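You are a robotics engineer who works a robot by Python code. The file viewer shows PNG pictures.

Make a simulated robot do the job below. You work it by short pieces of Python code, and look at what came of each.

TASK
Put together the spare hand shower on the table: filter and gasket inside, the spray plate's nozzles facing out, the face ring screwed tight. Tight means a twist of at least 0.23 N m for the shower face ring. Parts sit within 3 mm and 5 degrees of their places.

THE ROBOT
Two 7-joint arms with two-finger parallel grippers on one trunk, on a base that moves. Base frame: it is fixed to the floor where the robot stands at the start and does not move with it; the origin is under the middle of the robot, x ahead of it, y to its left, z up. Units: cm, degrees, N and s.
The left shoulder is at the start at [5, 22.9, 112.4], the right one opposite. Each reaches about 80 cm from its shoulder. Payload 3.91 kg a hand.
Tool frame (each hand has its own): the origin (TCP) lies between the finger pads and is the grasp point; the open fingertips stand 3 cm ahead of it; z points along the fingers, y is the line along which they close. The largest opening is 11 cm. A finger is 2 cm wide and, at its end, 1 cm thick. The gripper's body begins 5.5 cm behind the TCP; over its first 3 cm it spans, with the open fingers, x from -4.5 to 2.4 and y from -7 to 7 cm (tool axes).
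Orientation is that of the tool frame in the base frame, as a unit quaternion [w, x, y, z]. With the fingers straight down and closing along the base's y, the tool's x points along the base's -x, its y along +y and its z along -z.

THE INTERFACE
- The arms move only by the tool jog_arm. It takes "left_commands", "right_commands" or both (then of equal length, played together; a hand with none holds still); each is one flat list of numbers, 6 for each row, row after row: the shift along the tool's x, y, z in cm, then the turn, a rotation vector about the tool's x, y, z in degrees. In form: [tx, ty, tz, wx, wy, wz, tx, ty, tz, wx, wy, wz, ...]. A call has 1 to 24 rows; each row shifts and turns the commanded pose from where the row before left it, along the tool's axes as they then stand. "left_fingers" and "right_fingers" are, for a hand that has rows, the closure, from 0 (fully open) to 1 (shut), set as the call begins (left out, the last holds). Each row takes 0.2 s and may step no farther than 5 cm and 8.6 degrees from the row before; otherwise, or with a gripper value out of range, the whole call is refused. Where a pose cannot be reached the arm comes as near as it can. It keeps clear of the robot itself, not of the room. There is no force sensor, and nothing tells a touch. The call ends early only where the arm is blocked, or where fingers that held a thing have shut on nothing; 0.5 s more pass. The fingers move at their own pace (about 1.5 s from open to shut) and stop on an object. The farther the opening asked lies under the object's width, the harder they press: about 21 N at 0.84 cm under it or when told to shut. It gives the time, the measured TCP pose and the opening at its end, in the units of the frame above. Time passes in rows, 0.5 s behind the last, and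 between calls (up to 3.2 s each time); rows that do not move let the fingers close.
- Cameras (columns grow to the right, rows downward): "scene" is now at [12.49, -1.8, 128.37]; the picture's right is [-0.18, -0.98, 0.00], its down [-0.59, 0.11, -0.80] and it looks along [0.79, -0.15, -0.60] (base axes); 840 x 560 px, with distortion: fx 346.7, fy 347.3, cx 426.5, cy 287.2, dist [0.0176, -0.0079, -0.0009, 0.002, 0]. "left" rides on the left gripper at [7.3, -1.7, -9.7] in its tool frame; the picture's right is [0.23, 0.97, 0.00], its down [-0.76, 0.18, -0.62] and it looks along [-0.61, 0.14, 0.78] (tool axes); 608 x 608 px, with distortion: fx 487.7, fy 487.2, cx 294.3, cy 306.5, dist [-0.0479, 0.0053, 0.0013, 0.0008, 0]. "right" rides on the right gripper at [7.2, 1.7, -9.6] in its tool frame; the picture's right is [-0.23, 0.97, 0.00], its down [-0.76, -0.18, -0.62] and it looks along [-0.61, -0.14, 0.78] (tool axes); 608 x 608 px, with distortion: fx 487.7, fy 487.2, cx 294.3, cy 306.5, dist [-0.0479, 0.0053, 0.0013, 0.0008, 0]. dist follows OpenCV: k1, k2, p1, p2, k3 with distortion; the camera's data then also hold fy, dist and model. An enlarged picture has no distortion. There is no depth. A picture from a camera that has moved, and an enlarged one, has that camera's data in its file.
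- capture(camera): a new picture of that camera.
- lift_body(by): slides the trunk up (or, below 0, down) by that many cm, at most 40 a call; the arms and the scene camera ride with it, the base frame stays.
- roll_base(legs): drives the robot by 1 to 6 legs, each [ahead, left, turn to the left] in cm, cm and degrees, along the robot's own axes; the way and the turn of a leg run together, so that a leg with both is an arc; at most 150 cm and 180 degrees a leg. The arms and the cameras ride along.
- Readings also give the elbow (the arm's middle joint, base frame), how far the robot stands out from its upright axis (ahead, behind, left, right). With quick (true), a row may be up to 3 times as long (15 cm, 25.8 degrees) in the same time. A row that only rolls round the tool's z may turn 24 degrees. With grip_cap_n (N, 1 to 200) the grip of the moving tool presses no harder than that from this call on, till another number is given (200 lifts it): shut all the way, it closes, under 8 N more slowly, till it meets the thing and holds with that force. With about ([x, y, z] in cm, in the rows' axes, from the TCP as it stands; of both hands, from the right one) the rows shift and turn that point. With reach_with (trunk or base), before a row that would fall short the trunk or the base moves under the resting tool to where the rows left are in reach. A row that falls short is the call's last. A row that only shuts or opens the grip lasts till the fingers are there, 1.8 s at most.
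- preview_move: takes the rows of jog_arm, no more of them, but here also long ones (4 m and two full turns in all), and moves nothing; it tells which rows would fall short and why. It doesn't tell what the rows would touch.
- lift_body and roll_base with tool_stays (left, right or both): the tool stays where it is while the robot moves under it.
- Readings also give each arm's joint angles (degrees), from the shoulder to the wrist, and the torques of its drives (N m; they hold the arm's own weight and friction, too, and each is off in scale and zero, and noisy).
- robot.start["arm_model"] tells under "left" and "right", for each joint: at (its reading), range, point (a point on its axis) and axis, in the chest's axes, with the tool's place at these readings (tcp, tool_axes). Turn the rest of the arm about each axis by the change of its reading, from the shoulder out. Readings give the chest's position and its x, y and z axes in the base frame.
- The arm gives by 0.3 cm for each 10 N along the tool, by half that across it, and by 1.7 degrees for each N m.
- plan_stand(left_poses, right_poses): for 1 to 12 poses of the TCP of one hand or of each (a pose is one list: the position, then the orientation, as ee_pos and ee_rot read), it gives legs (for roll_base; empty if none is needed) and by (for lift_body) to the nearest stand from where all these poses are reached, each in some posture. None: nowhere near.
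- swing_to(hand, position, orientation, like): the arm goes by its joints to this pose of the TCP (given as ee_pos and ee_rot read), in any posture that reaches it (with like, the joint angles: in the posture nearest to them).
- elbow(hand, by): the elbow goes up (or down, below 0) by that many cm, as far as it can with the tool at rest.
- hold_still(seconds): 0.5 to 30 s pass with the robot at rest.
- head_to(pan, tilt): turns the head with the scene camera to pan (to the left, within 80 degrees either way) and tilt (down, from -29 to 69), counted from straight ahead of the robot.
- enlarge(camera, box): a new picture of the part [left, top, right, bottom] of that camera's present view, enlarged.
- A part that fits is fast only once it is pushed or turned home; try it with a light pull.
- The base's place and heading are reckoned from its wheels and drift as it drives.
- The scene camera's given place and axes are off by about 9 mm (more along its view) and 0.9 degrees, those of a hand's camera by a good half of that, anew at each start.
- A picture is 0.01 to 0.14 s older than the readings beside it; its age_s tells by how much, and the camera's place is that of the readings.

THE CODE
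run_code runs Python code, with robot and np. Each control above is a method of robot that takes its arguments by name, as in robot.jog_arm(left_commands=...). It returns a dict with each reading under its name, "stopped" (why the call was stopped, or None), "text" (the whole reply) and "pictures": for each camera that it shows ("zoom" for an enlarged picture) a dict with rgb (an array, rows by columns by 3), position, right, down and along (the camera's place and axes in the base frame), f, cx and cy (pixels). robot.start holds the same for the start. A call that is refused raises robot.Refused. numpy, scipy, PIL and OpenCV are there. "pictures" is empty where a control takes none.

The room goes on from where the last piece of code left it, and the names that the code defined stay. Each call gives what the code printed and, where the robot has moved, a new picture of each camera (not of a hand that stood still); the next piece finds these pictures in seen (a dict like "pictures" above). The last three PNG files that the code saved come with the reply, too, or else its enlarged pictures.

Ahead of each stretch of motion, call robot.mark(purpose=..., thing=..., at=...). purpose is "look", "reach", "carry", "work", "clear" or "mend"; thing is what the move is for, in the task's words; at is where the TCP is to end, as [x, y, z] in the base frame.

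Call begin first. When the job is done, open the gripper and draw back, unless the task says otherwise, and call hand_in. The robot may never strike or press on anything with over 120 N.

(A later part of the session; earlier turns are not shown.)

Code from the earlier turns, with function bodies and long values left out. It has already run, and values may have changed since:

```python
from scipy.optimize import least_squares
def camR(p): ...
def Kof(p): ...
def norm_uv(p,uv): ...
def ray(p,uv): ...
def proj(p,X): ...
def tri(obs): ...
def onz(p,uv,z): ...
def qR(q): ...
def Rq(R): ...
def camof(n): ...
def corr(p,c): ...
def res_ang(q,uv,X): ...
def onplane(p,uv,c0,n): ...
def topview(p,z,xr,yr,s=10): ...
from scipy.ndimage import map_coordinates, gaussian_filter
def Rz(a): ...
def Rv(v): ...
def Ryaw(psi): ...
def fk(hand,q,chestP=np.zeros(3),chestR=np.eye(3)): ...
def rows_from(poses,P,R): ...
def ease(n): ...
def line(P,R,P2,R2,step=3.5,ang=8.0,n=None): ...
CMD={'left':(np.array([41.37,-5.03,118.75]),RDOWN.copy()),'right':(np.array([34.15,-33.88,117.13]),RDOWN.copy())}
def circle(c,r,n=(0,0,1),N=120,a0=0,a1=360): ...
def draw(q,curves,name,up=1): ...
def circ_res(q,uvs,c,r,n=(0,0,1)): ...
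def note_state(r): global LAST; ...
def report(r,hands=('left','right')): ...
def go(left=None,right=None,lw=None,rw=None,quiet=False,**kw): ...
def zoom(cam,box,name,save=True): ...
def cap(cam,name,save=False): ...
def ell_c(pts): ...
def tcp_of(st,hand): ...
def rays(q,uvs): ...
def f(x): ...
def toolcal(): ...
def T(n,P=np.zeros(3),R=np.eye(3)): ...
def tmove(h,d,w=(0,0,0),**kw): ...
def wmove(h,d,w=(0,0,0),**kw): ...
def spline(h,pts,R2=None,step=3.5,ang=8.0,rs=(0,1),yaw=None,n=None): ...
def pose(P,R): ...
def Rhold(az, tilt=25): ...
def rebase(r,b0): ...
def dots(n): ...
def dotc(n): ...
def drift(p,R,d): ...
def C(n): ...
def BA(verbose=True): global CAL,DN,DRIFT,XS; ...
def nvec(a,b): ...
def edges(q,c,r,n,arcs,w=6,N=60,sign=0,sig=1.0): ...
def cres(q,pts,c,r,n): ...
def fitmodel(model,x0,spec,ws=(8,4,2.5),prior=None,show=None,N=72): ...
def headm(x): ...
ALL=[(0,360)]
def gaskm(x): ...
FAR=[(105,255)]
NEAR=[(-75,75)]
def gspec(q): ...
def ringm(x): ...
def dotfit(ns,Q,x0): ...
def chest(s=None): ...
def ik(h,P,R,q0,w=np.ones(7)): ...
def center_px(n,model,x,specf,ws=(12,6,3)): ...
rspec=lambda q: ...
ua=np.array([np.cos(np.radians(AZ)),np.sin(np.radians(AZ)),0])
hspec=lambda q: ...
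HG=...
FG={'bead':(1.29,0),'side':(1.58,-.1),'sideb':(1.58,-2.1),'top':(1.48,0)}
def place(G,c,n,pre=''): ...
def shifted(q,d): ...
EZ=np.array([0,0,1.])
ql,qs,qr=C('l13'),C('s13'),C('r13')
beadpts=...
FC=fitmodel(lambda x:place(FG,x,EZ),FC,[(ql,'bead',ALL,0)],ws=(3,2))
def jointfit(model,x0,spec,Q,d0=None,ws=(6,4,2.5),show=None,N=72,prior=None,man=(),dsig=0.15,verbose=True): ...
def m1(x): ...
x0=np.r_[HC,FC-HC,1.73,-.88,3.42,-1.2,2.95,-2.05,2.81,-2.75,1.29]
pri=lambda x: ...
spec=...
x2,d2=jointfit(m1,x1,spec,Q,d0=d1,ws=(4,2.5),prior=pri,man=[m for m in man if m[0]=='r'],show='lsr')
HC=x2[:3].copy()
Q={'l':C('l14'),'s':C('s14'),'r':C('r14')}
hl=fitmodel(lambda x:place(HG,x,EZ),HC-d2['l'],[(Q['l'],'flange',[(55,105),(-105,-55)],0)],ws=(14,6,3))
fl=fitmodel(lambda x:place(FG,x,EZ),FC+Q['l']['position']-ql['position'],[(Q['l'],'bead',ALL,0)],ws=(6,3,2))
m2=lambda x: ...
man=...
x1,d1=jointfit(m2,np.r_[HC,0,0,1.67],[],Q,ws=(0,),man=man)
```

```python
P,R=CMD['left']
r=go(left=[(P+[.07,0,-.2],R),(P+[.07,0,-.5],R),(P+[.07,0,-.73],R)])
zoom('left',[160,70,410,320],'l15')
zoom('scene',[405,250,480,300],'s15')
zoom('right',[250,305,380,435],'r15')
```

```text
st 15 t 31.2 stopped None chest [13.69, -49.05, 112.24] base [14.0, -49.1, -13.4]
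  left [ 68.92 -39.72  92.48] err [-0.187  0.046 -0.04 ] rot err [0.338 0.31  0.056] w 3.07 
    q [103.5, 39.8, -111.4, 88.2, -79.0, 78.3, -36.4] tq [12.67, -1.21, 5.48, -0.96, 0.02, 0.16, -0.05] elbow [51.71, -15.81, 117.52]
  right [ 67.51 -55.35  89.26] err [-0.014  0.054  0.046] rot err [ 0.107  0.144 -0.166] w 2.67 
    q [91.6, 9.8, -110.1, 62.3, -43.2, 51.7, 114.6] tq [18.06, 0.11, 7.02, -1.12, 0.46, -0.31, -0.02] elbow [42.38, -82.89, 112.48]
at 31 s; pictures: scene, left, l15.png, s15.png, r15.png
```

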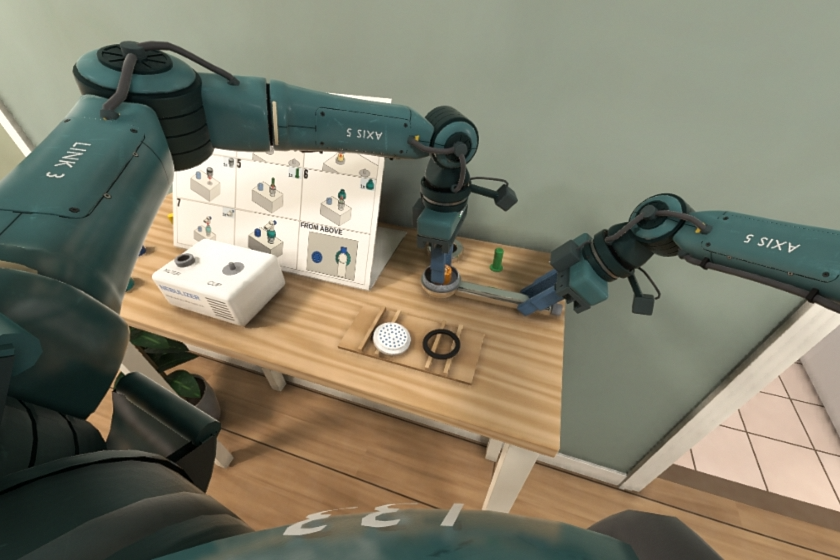

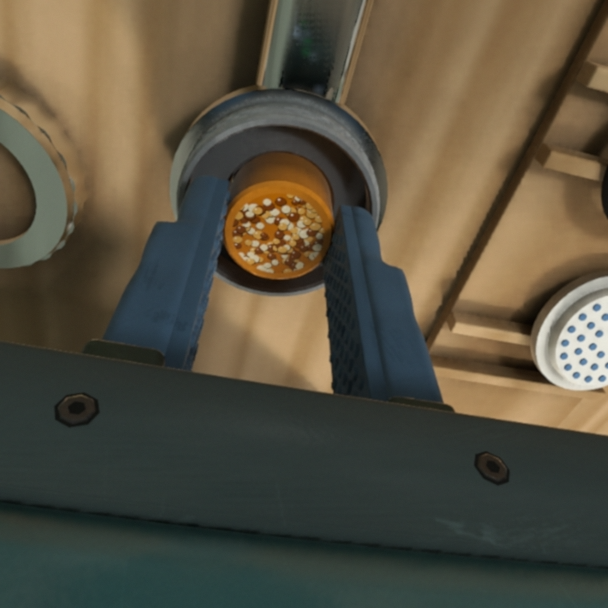

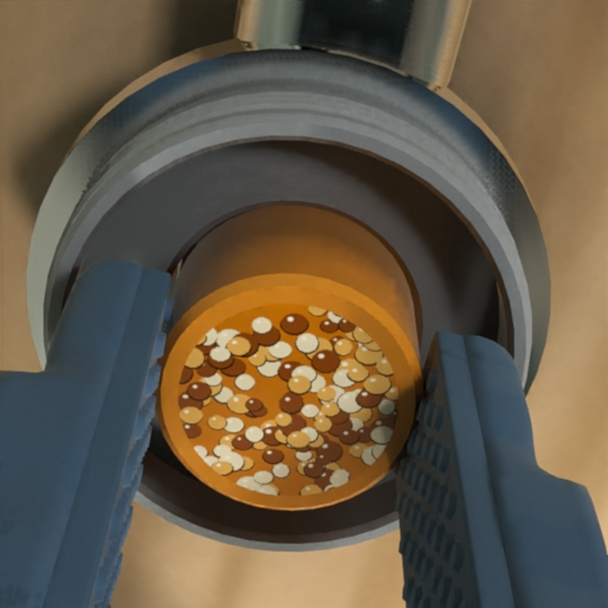

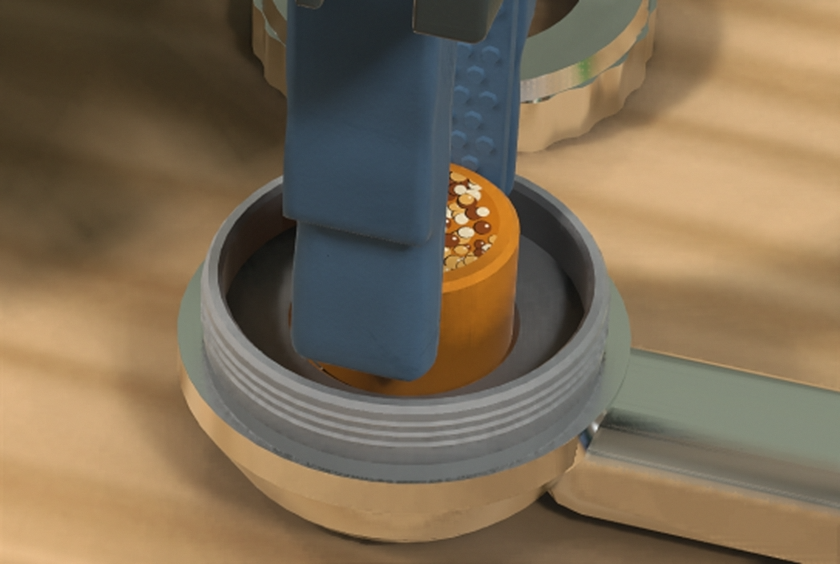

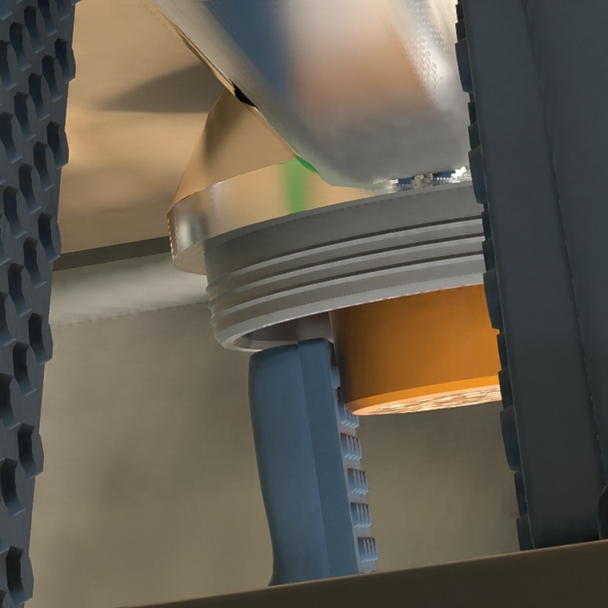

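```python
P_INS=(CMD['left'][0].copy(),CMD['left'][1].copy())
robot.mark(purpose='clear',thing='filter',at=[float(v) for v in CMD['left'][0]])
r=go(left=[CMD['left']],lw=3.9)
zoom('left',[160,90,410,340],'l16')
zoom('scene',[405,250,480,300],'s16')
```

```text
st 16 t 31.7 stopped None chest [13.69, -49.05, 112.24] base [14.0, -49.1, -13.4]
  left [ 68.93 -39.72  92.47] err [-0.177  0.046 -0.05 ] rot err [0.338 0.31  0.056] w 3.87 
    q [103.5, 39.8, -111.4, 88.2, -79.0, 78.3, -36.4] tq [13.01, -1.42, 5.59, -1.03, -0.07, 0.14, -0.07] elbow [51.77, -15.57, 117.41]
  right [ 67.51 -55.35  89.27] err [-0.014  0.054  0.056] rot err [ 0.107  0.144 -0.166] w 2.67 
    q [91.6, 9.8, -110.1, 62.3, -43.2, 51.7, 114.6] tq [18.07, -0.29, 6.94, -1.13, 0.45, -0.34, -0.02] elbow [42.38, -82.89, 112.48]
at 32 s; pictures: scene, left, l16.png, s16.png
```

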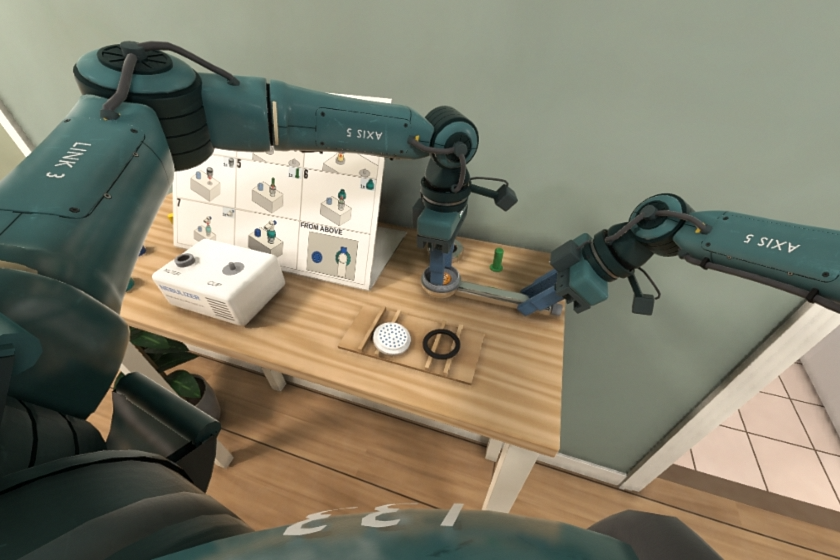

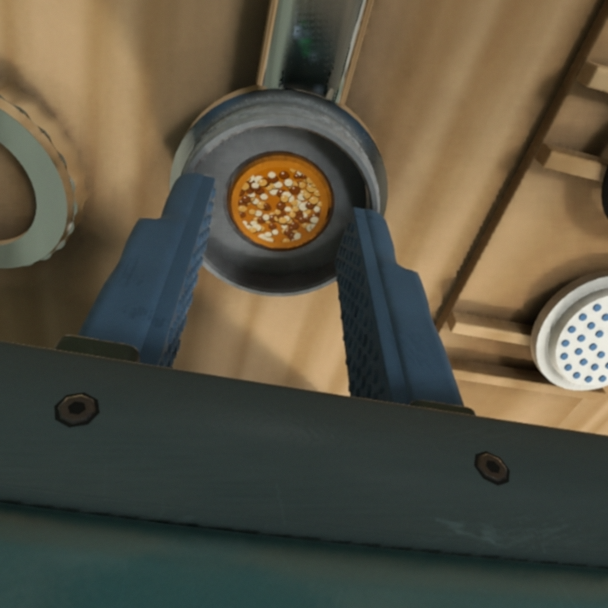

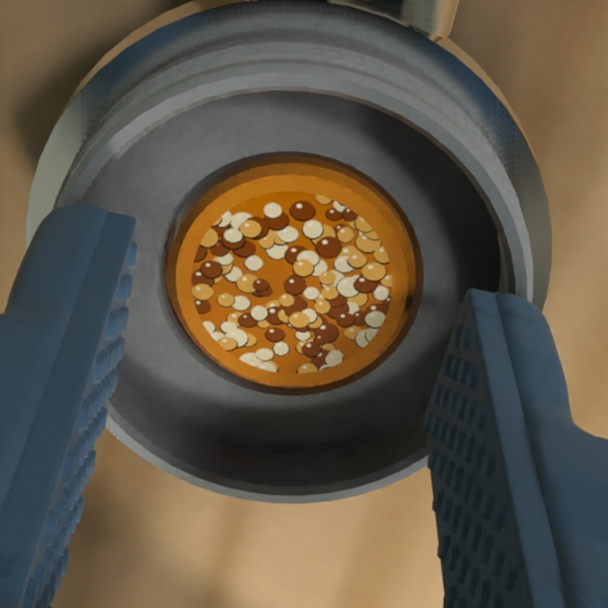

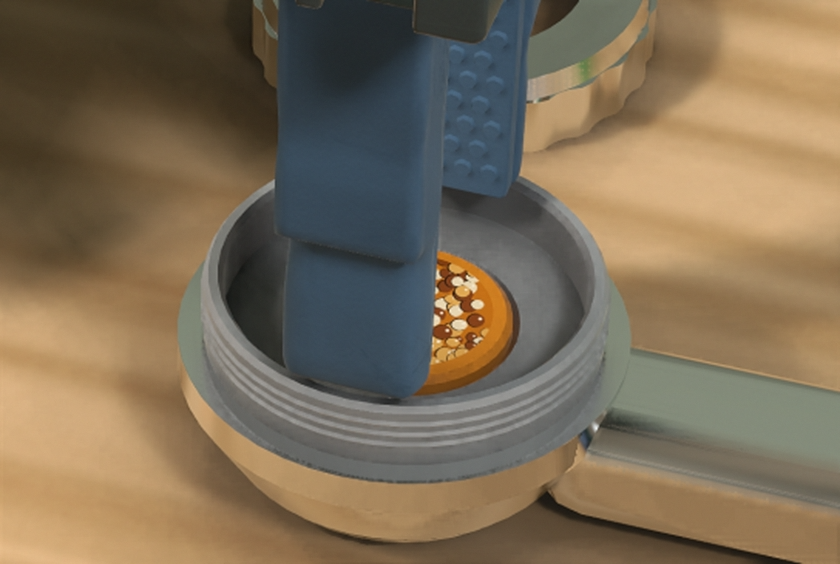

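```python
Q={'l':C('l16'),'s':C('s16')}
man=[('l','wellc',[(288,152),(164,265),(423,275),(295,395),(200,188),(385,362)]),('l','bead',[(191,280),(222,212),(290,191),(360,212),(393,283),(365,347),(300,374),(240,360),(205,328)]),('s','wellc',[(520,328),(508,362),(490,280)]),('s','flange',[(178,335),(632,335)]),('s','bead',[(492,316),(470,272),(470,350)])]
x1,d1=jointfit(m2,np.r_[HC,0,0,-.7],[],Q,ws=(0,),man=man)
x1,d1=jointfit(m2,x1,[('l','wellc',ALL,0),('l','bead',ALL,0),('l','rto',[(140,220)],0),('l','flange',[(60,100),(-100,-60)],0),('s','wellc',[(40,140)],0),('s','bead',[(30,150)],0),('s','flange',[(70,110),(-110,-70)],0)],Q,d0=d1,ws=(3,2))
print('head in tool',fitmodel(lambda x:place(HG,x,-EZ),[0,0,3.17],[(T('l16'),'wellc',ALL,0),(T('l16'),'rto',[(140,220)],0),(T('l16'),'flange',[(60,100),(-100,-60)],0)],ws=(8,4,2)))
OFF=np.array([.33,-.15,.03]);GC=XS['gasketc'].copy()
robot.mark(purpose='reach',thing='gasket',at=[float(v) for v in GC+[0,0,2.7]])
P=CMD['left'][0];Pt=GC+OFF+[0,0,4.1]
r=go(left=spline('left',[P+[0,0,2.5],Pt+[0,0,3],Pt],step=2.2),lw=6.8)
zoom('left',[130,60,430,360],'l17')
zoom('scene',[390,310,495,380],'s17')
```

```text
fit [ 68.708 -39.632  89.179   0.056  -0.065  -0.6  ] cam shifts [ 0.027  0.025  0.034 -0.027 -0.025 -0.034]
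    [('l', 'wellc', 6, -1.3, 1.3), ('l', 'bead', 9, 0.3, 0.3), ('s', 'wellc', 3, -0.3, 0.6), ('s', 'flange', 2, 1.3, 1.7), ('s', 'bead', 3, -0.7, 0.7)]
fit [ 68.721 -39.631  89.221   0.033  -0.045  -0.652] cam shifts [ 0.012  0.037  0.056 -0.012 -0.037 -0.056]
    [('l', 'wellc', 32, -0.2, 0.5), ('l', 'bead', 64, 0.1, 0.2), ('l', 'rto', 9, 0.2, 0.7), ('l', 'flange', 2, -0.3, 0.3), ('s', 'wellc', 11, -0.4, 0.8), ('s', 'bead', 22, 0.1, 0.4), ('s', 'flange', 8, 0.4, 0.5)]
fit [-0.061 -0.04   3.315] | [('wellc', 65, 0.27), ('rto', 16, 0.25), ('flange', 13, 0.47)]
head in tool [-0.061 -0.04   3.315]
st 17 t 33.9 stopped None chest [13.83, -49.02, 112.27] base [14.0, -49.1, -13.4]
  left [ 56.11 -42.43  92.  ] err [0.019 0.14  0.059] rot err [0.338 0.31  0.056] w 6.78 
    q [106.5, 43.2, -112.2, 116.8, -83.7, 75.5, -11.2] tq [10.28, -0.43, 4.93, -0.97, -0.07, -0.01, -0.15] elbow [50.7, -13.67, 118.31]
  right [ 67.51 -55.36  89.26] err [-0.014  0.044  0.046] rot err [ 0.107  0.144 -0.166] w 2.67 
    q [91.5, 9.8, -110.2, 62.3, -43.2, 51.6, 114.6] tq [18.26, -0.51, 6.88, -1.14, 0.42, -0.32, -0.01] elbow [42.54, -82.95, 112.42]
at 34 s; pictures: scene, left, l17.png, s17.png
```

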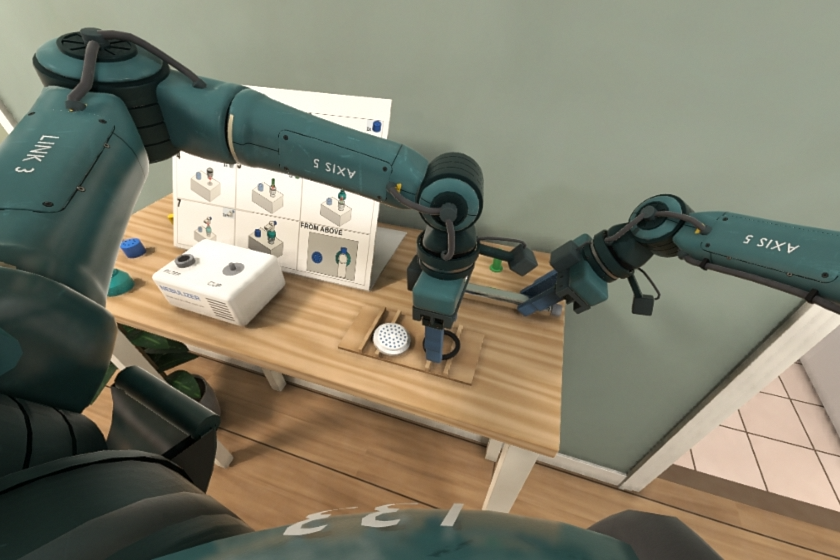

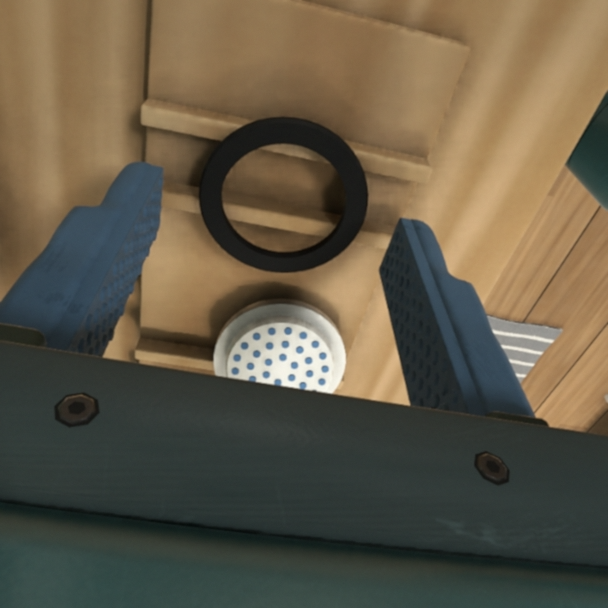

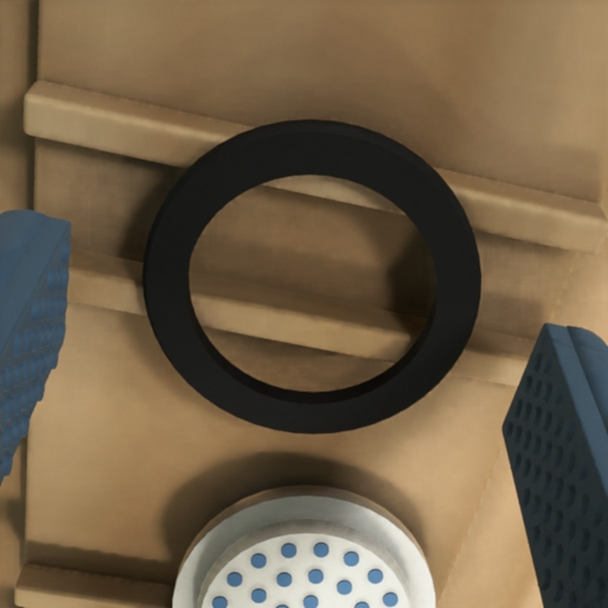

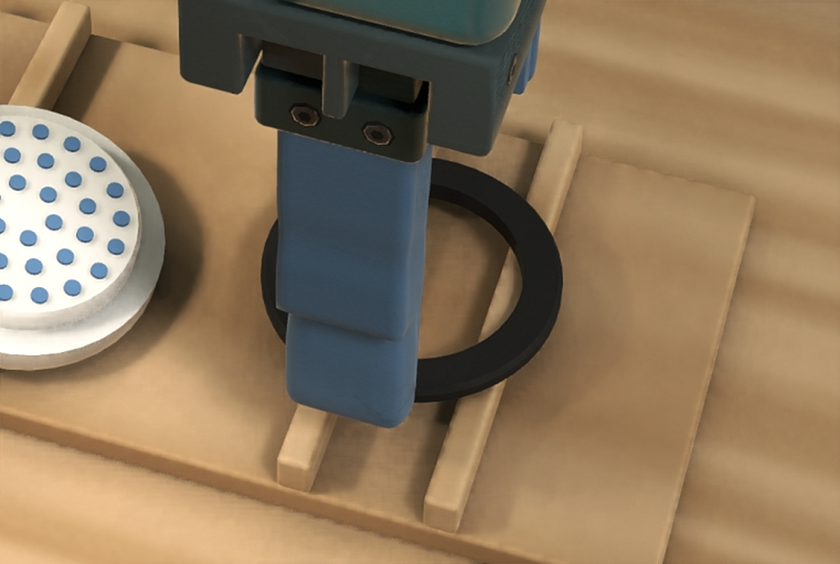

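```python
GG={'ro':(2.635,0),'ri':(1.98,0),'rob':(2.635,-.37),'rib':(1.98,-.37)}
gt=fitmodel(lambda x:place(GG,x[:3],-nvec(x[3],x[4])),[0,0,4.2,0,0],gspec(T('l17')),ws=(14,6,3,2))
gt2=fitmodel(lambda x:place(GG,x[:3],-EZ),[0,0,4.2],gspec(T('l17')),ws=(14,6,3,2))
zoom('right',[478,265,608,395],'r17')
q=C('r17');gr=fitmodel(lambda x:place(GG,[x[0],GC[1],x[1]],EZ),GC[[0,2]],gspec(q),ws=(20,8,3))
```

```text
fit [-0.05   0.115  4.227  1.379 -0.746] | [('ro', 30, 0.49), ('rob', 30, 0.27), ('ri', 27, 0.46), ('rib', 30, 0.64)]
fit [-0.099  0.115  4.345] | [('ro', 30, 0.63), ('rob', 24, 0.7), ('ri', 28, 0.69), ('rib', 30, 0.23)]
fit [55.737 87.83 ] | [('ro', 17, 0.96), ('rob', 18, 0.79), ('ri', 10, 0.9), ('rib', 15, 0.84)]
at 34 s; pictures: r17.png
```

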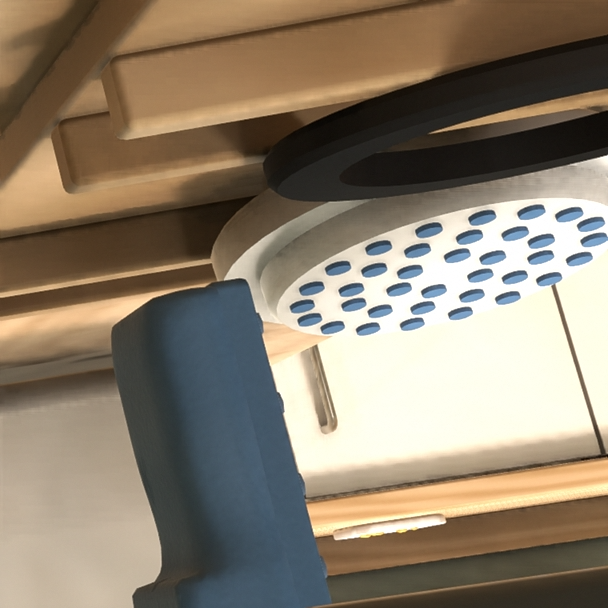

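```python
R=CMD['left'][1];G=np.array([gr[0],GC[1],gr[1]])
Xc=G+R@(np.array([.945,-3.39,3])-gt[:3]);X=onplane(q,(246,279),Xc,np.array([0,1.,0]));print(Xc-G,X-G)
print('scene', proj(C('s17'),[GC+R@(np.array([sx*.945,3.39,3])-gt[:3]) for sx in(1,-1)]))
# gasket with chamfers
def gm(x):
    c=np.array(x[:3]);n=-nvec(x[3],x[4]);return {'ro':(c-x[5]*n,2.635,n),'rob':(c-(x[6]-x[5])*n,2.635,n),'ri':(c,x[7],n),'rib':(c-x[6]*n,x[7],n)}
g3=fitmodel(gm,np.r_[gt,.03,.4,1.98],gspec(T('l17')),ws=(4,2))
```

```text
[ 3.405 -1.297  1.227] [ 3.484 -1.297  1.167]
scene [[414.59  385.158]
 [306.208 355.069]]
fit [ 0.006  0.103  4.107  0.21  -0.502  0.101  0.379  1.951] | [('ro', 30, 0.17), ('rob', 30, 0.26), ('ri', 27, 0.19), ('rib', 30, 0.12)]
at 34 s; pictures: none, as the robot has not moved
```

```python
r=go(left=tmove('left',[0,0.1,1.47],n=3),lw=6.0)
zoom('right',[478,250,608,380],'r18')
zoom('left',[130,80,430,380],'l18')
GG={'ro':(2.635,-.1),'ri':(1.955,0),'rob':(2.635,-.28),'rib':(1.955,-.38)}
gt=fitmodel(lambda x:place(GG,x[:3],-nvec(x[3],x[4])),[0,0,2.68,0,0],gspec(T('l18')),ws=(10,6,3,2))
```

```text
st 18 t 34.8 stopped None chest [13.7, -49.05, 112.09] base [14.0, -49.1, -13.4]
  left [ 55.92 -42.42  90.45] err [-0.071  0.141 -0.021] rot err [0.338 0.31  0.056] w 6.01 
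    q [106.5, 42.6, -114.7, 116.9, -84.7, 73.1, -10.8] tq [11.29, -0.42, 5.36, -0.6, -0.01, 0.19, -0.13] elbow [51.24, -14.32, 118.49]
  right [ 67.51 -55.35  89.26] err [-0.014  0.054  0.046] rot err [ 0.107  0.144 -0.166] w 2.67 
    q [91.7, 9.8, -110.1, 62.4, -43.1, 51.7, 114.7] tq [18.67, -0.28, 6.82, -0.68, 0.39, -0.29, 0.04] elbow [42.51, -83.09, 112.72]
fit [ 0.013  0.011  2.627  0.263 -0.512] | [('ro', 30, 0.23), ('rob', 28, 0.27), ('ri', 25, 0.22), ('rib', 29, 0.23)]
at 35 s; pictures: scene, left, r18.png, l18.png
```

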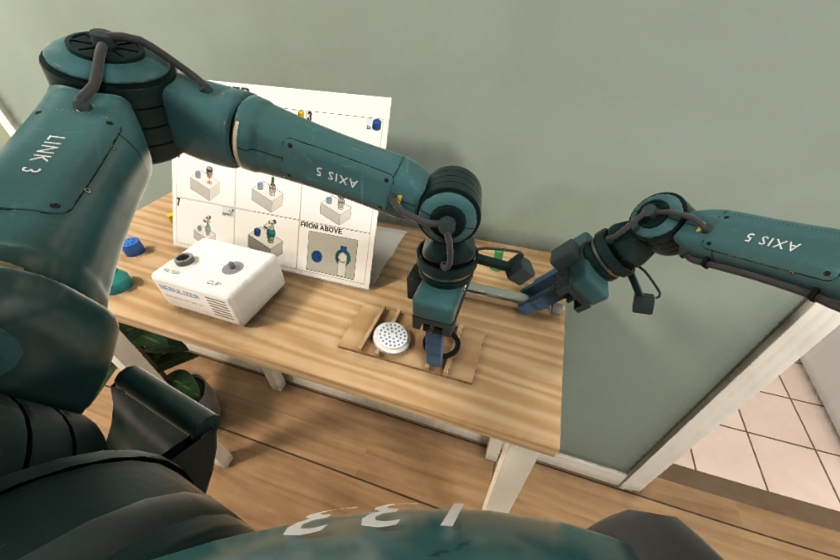

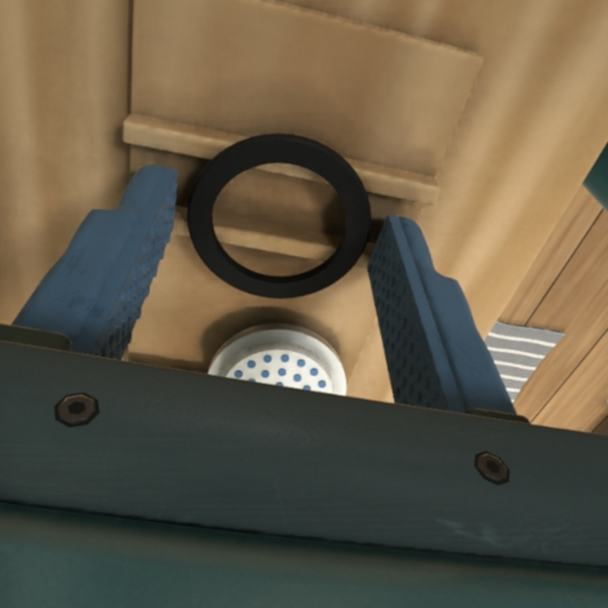

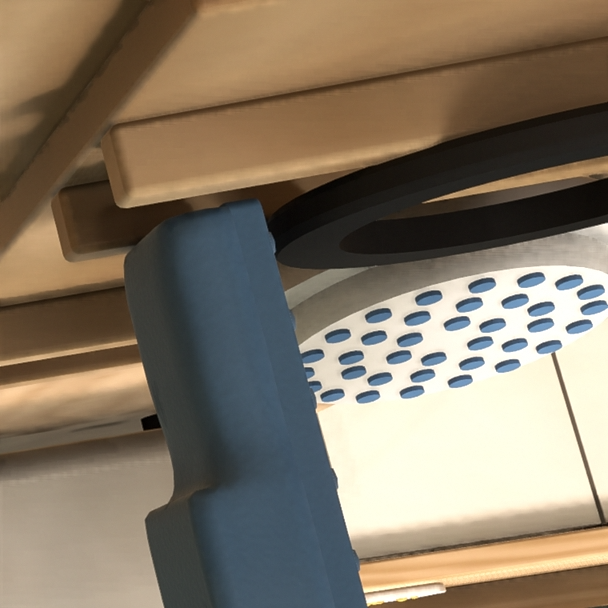

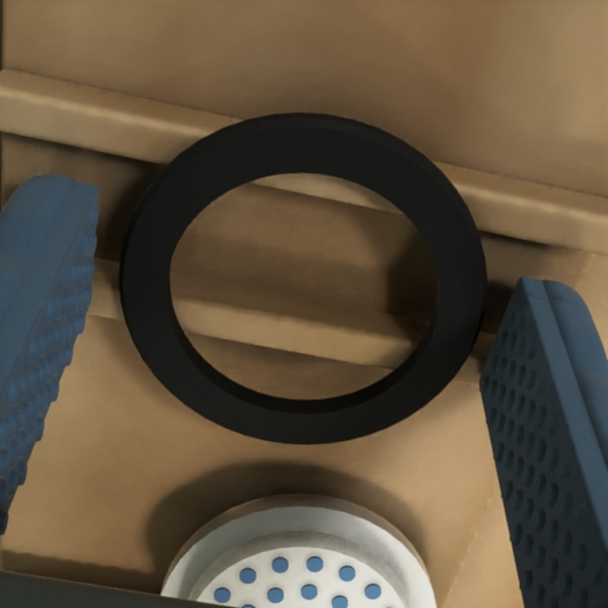

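```python
r=go(left=[CMD['left']],lw=0,grip_cap_n=7)
zoom('left',[130,80,430,380],'l19')
gt=fitmodel(lambda x:place(GG,x[:3],-nvec(x[3],x[4])),gt,gspec(T('l19')),ws=(6,3,2))
zoom('right',[478,250,608,380],'r19')
```

```text
st 19 t 35.7 stopped None chest [13.7, -49.05, 112.1] base [14.0, -49.1, -13.4]
  left [ 55.9  -42.43  90.47] err [-0.091  0.131 -0.001] rot err [0.338 0.31  0.056] w 5.34 
    q [106.4, 42.6, -114.7, 116.9, -84.8, 73.1, -10.7] tq [10.17, -0.81, 5.52, -0.75, -0.08, 0.16, -0.1] elbow [51.24, -14.32, 118.49]
  right [ 67.51 -55.35  89.27] err [-0.014  0.054  0.056] rot err [ 0.08   0.119 -0.086] w 2.67 
    q [91.7, 9.8, -110.1, 62.4, -43.2, 51.7, 114.7] tq [17.9, 0.07, 7.15, -0.89, 0.46, -0.34, -0.03] elbow [42.56, -82.96, 112.69]
fit [-0.019 -0.023  2.634  0.203 -0.414] | [('ro', 30, 0.21), ('rob', 27, 0.27), ('ri', 26, 0.24), ('rib', 30, 0.23)]
at 36 s; pictures: scene, left, l19.png, r19.png
```

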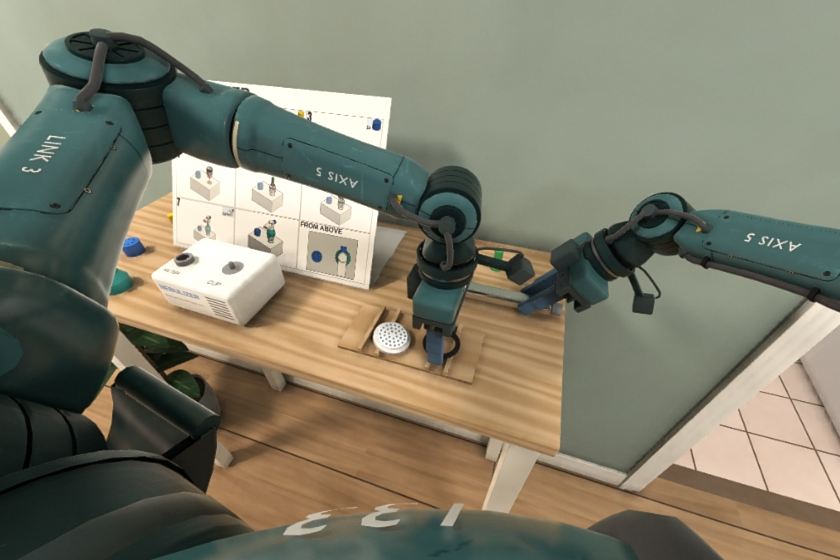

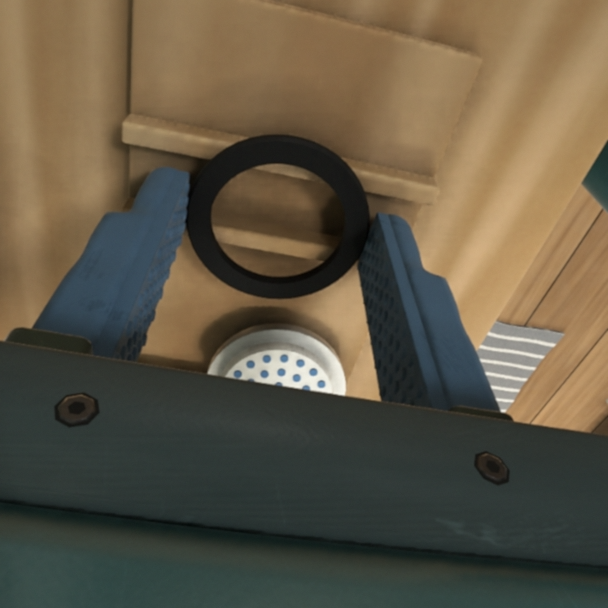

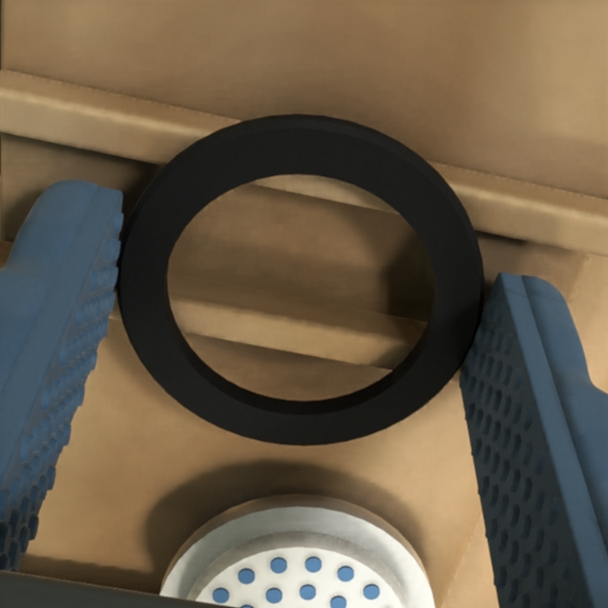

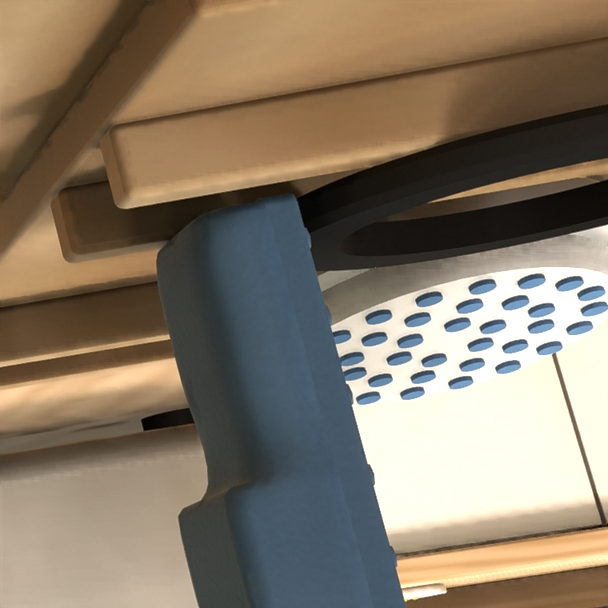

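```python
P=CMD['left'][0];Pt=P_INS[0]+P_INS[1]@np.array([-.03,-.02,-.35])
robot.mark(purpose='carry',thing='gasket into the shower head',at=[float(v) for v in Pt-[0,0,.5]])
r=go(left=spline('left',[P+[0,0,4.5],Pt+[0,0,3],Pt],step=1.8))
zoom('left',[130,60,430,360],'l20')
zoom('scene',[405,250,480,300],'s20')
zoom('right',[250,305,380,435],'r20')
gt=fitmodel(lambda x:place(GG,x[:3],-nvec(x[3],x[4])),gt,gspec(T('l20')),ws=(6,3,2))
```

```text
st 20 t 38.4 stopped None chest [13.72, -49.09, 112.29] base [14.0, -49.1, -13.4]
  left [ 68.89 -39.55  92.72] err [-0.239  0.188 -0.15 ] rot err [0.338 0.31  0.056] w 5.33 
    q [104.2, 39.9, -112.1, 88.3, -78.4, 78.1, -36.6] tq [12.87, -1.06, 4.75, -1.38, -0.14, 0.11, -0.08] elbow [51.79, -15.84, 117.83]
  right [ 67.5  -55.35  89.27] err [-0.024  0.054  0.056] rot err [ 0.08   0.119 -0.086] w 2.67 
    q [91.5, 9.8, -110.2, 62.3, -43.2, 51.6, 114.6] tq [17.32, -0.22, 7.13, -1.23, 0.49, -0.31, -0.09] elbow [42.73, -82.9, 112.33]
fit [-0.02  -0.025  2.633  0.242 -0.447] | [('ro', 30, 0.12), ('rob', 22, 0.25), ('ri', 30, 0.21), ('rib', 30, 0.21)]
at 38 s; pictures: scene, left, l20.png, s20.png, r20.png
```

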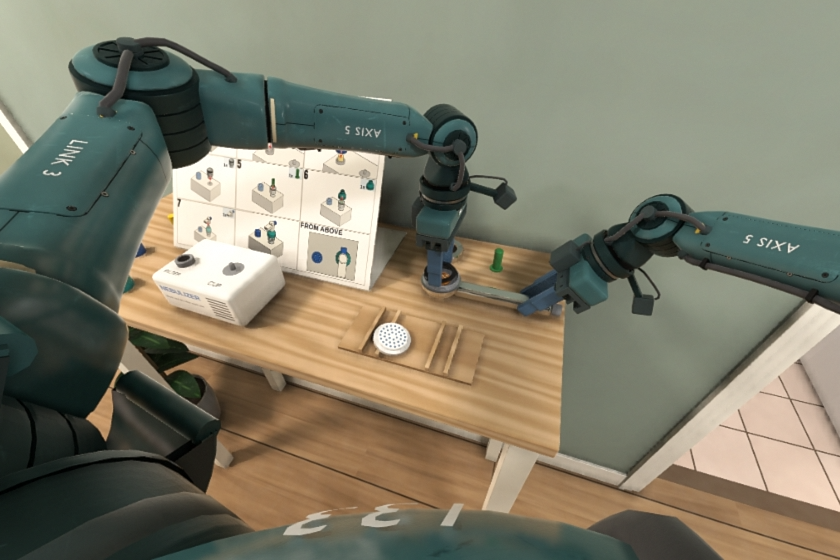

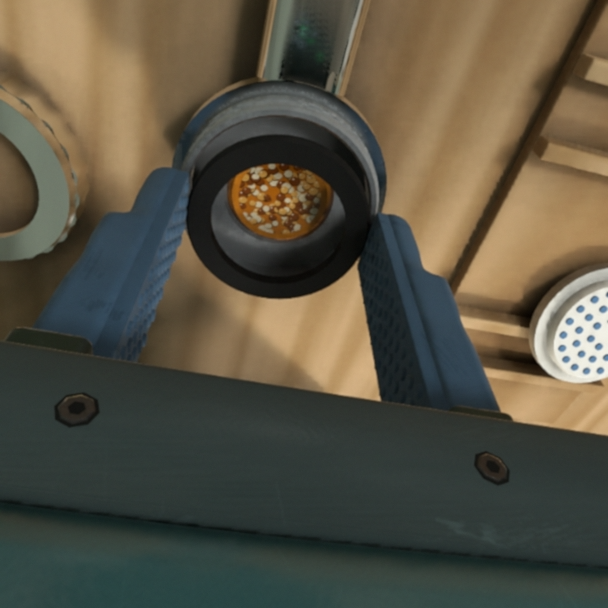

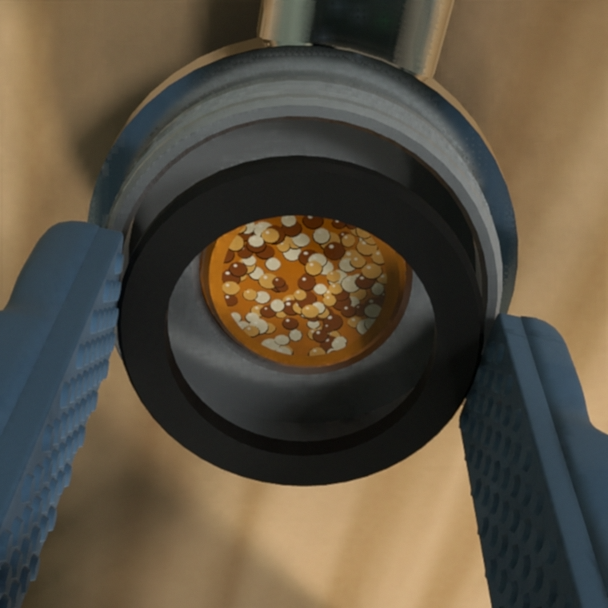

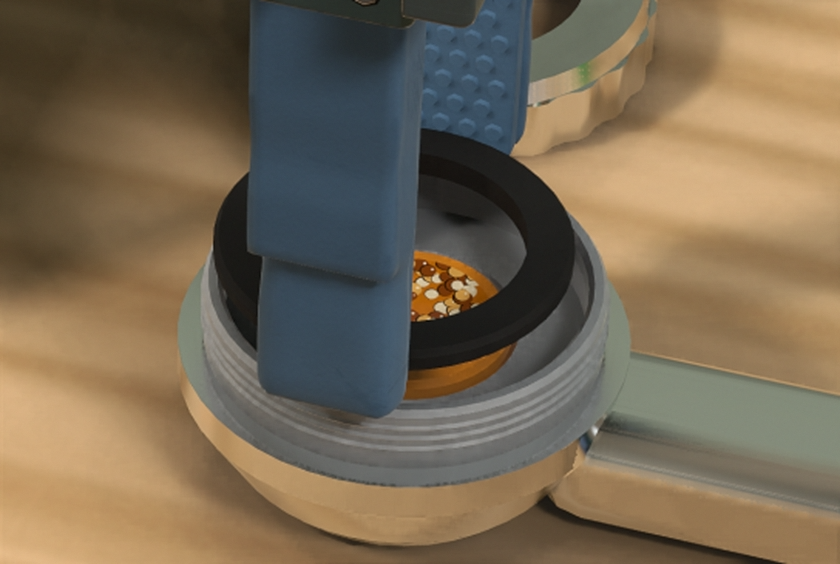

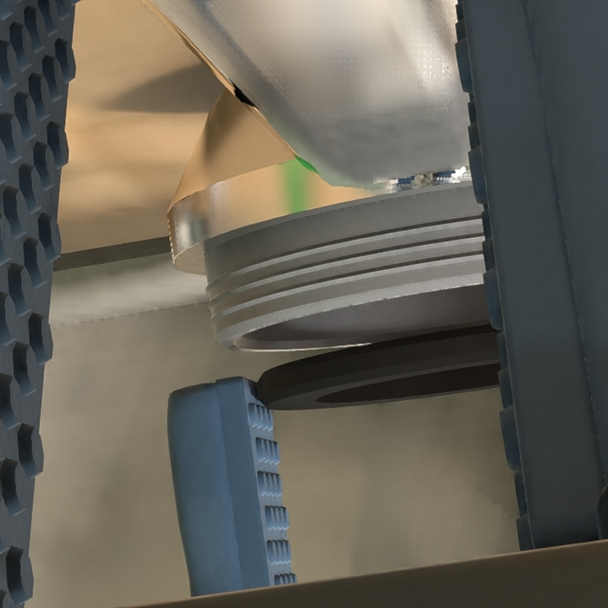

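```python
HC=np.array([68.73,-39.63,89.27])
Q={'l':C('l20'),'s':C('s20'),'r':C('r20')}
m3=lambda x:{**place(HG,x[:3],EZ),**place(GG,x[:3]+x[3:6],EZ,'g')}
RRIM=('r','rto',[(221,346),(260,351),(300,313),(400,293),(480,280)])
man=[('l','wellc',[(199,275),(411,283),(308,375),(230,343),(385,345)]),('l','flange',[(89,210),(518,250),(510,305)]),('l','gro',[(305,486),(180,443),(430,440)]),('l','gri',[(300,215),(200,253),(405,262)]),('l','grob',[(300,155)]),
RRIM,('r','gro',[(400,400),(480,389)]),
('s','gro',[(575,240),(214,240),(480,143)]),('s','grob',[(480,354),(545,313)]),('s','flange',[(177,338),(631,338)]),('s','wellc',[(505,366)])]
x1,d1=jointfit(m3,np.r_[HC,0,0,.9],[],Q,ws=(0,),man=man)
spec=[('l','wellc',[(90,270)],0),('l','flange',[(60,100),(-100,-60)],0),('l','gro',FAR,1),('l','gri',NEAR,-1),('l','grob',[(-50,50)],1),('l','grib',FAR,-1),
('s','gro',[(100,150),(250,265)],1),('s','grob',[(10,75),(-85,-60)],1),('s','gri',[(10,75)],-1),('s','flange',[(70,110),(-110,-70)],0),('s','rti',[(10,110),(-100,-55)],1),('r','rto',[(95,140)],0),('r','gri',[(5,80)],0)]
x2,d2=jointfit(m3,x1,spec,Q,d0=d1,ws=(5,3,2),man=[RRIM],show='lsr')
```

```text
fit [ 68.722 -39.65   89.303  -0.027   0.162   0.938] cam shifts [-0.01   0.029  0.028  0.027 -0.046  0.007 -0.013  0.005 -0.051]
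    [('l', 'wellc', 5, -2.0, 2.4), ('l', 'flange', 3, 0.0, 0.1), ('l', 'gro', 3, -0.1, 0.1), ('l', 'gri', 3, -0.1, 0.6), ('l', 'grob', 1, 1.7, 1.7), ('r', 'rto', 5, 0.2, 0.2), ('r', 'gro', 2, 0.2, 0.2), ('s', 'gro', 3, 0.4, 0.4), ('s', 'grob', 2, -0.3, 1.8), ('s', 'flange', 2, 1.0, 1.1), ('s', 'wellc', 1, -0.5, 0.5)]
fit [ 68.73  -39.632  89.269  -0.035   0.106   0.983] cam shifts [-0.017  0.019  0.001  0.008 -0.059  0.067  0.008  0.015 -0.087]
    [('l', 'wellc', 25, 0.2, 0.2), ('l', 'flange', 12, -0.2, 0.2), ('l', 'gro', 30, 0.2, 0.2), ('l', 'gri', 29, -0.1, 0.2), ('l', 'grob', 15, 0.4, 0.4), ('l', 'grib', 30, -0.2, 0.3), ('s', 'gro', 10, -0.9, 1.2), ('s', 'grob', 9, 0.2, 0.6), ('s', 'gri', 10, -0.1, 0.8), ('s', 'flange', 8, 0.0, 0.3), ('s', 'rti', 14, -0.1, 0.9), ('r', 'rto', 8, -0.5, 0.7), ('r', 'gri', 4, -0.9, 1.0), ('r', 'rto', 5, 0.5, 0.5)]
at 38 s; pictures: o1.png, o2.png, o3.png
```

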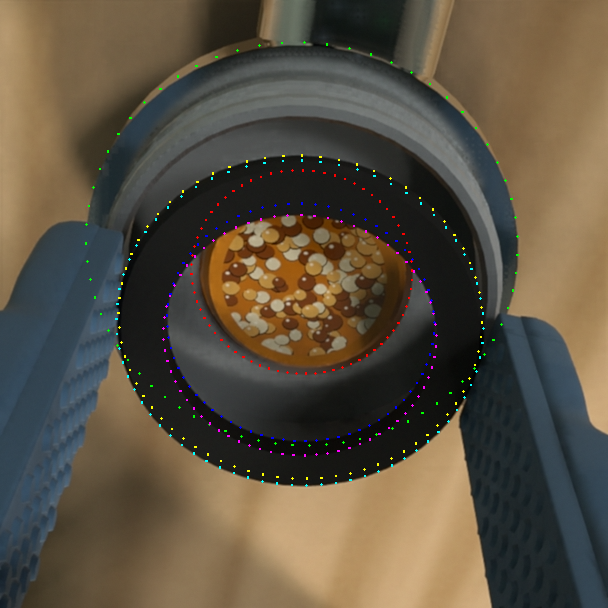

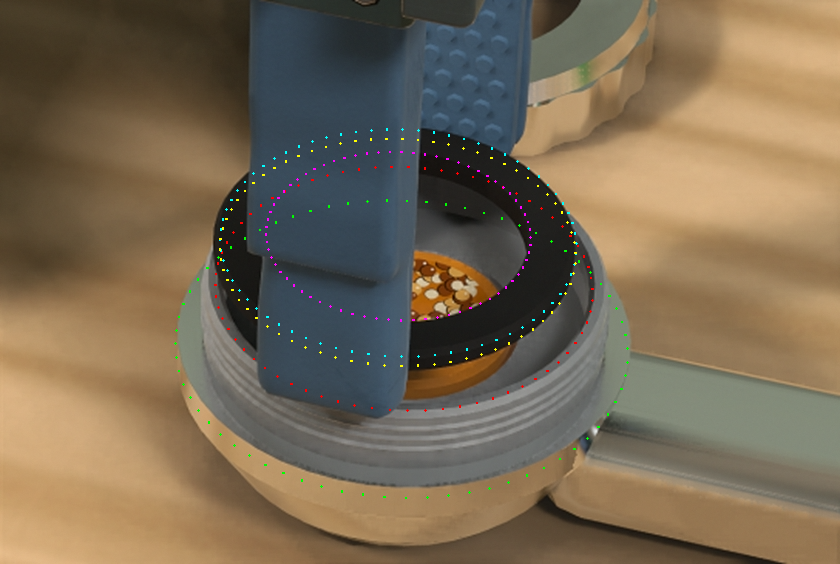

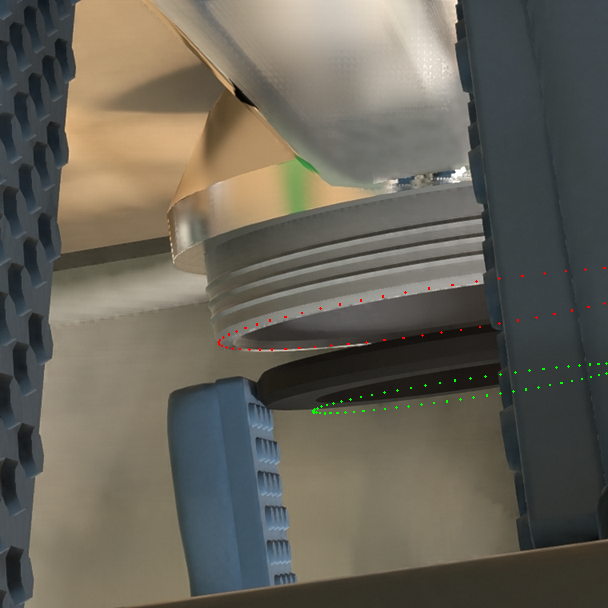

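```python
P,R=CMD['left']
r=go(left=[(P+[.03,-.14,-.25],R),(P+[.03,-.14,-.49],R)])
zoom('left',[130,60,430,360],'l21')
zoom('scene',[405,250,480,300],'s21')
zoom('right',[250,305,380,435],'r21')
Q={'l':C('l21'),'s':C('s21'),'r':C('r21')}
hs=lambda q:[(q,'wellc',[(90,270)],0),(q,'flange',[(55,90),(-90,-55)],0)]
h20=fitmodel(lambda x:place(HG,x,-EZ),[.1,-.05,3.6],hs(T('l20')),ws=(6,3,2))
h21=fitmodel(lambda x:place(HG,x,-EZ),h20+[-.14,.03,-.49],hs(T('l21')),ws=(6,3,2))
```

```text
st 21 t 39.1 stopped None chest [13.73, -49.09, 112.29] base [14.0, -49.1, -13.4]
  left [ 68.76 -39.77  92.32] err [-0.399  0.108 -0.06 ] rot err [0.338 0.31  0.056] w 5.33 
    q [103.7, 39.5, -112.1, 88.0, -78.7, 77.7, -36.5] tq [12.51, -1.07, 5.24, -1.31, -0.09, 0.06, -0.09] elbow [51.96, -15.94, 117.68]
  right [ 67.5  -55.35  89.26] err [-0.024  0.054  0.046] rot err [ 0.08   0.119 -0.086] w 2.67 
    q [91.5, 9.8, -110.2, 62.3, -43.2, 51.6, 114.6] tq [18.2, -0.77, 6.94, -1.26, 0.43, -0.3, 0.01] elbow [42.73, -82.9, 112.33]
fit [ 0.078 -0.082  3.632] | [('wellc', 25, 0.13), ('flange', 13, 0.25)]
fit [-0.104  0.008  3.21 ] | [('wellc', 21, 0.18), ('flange', 11, 0.26)]
at 39 s; pictures: scene, left, l21.png, s21.png, r21.png
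```

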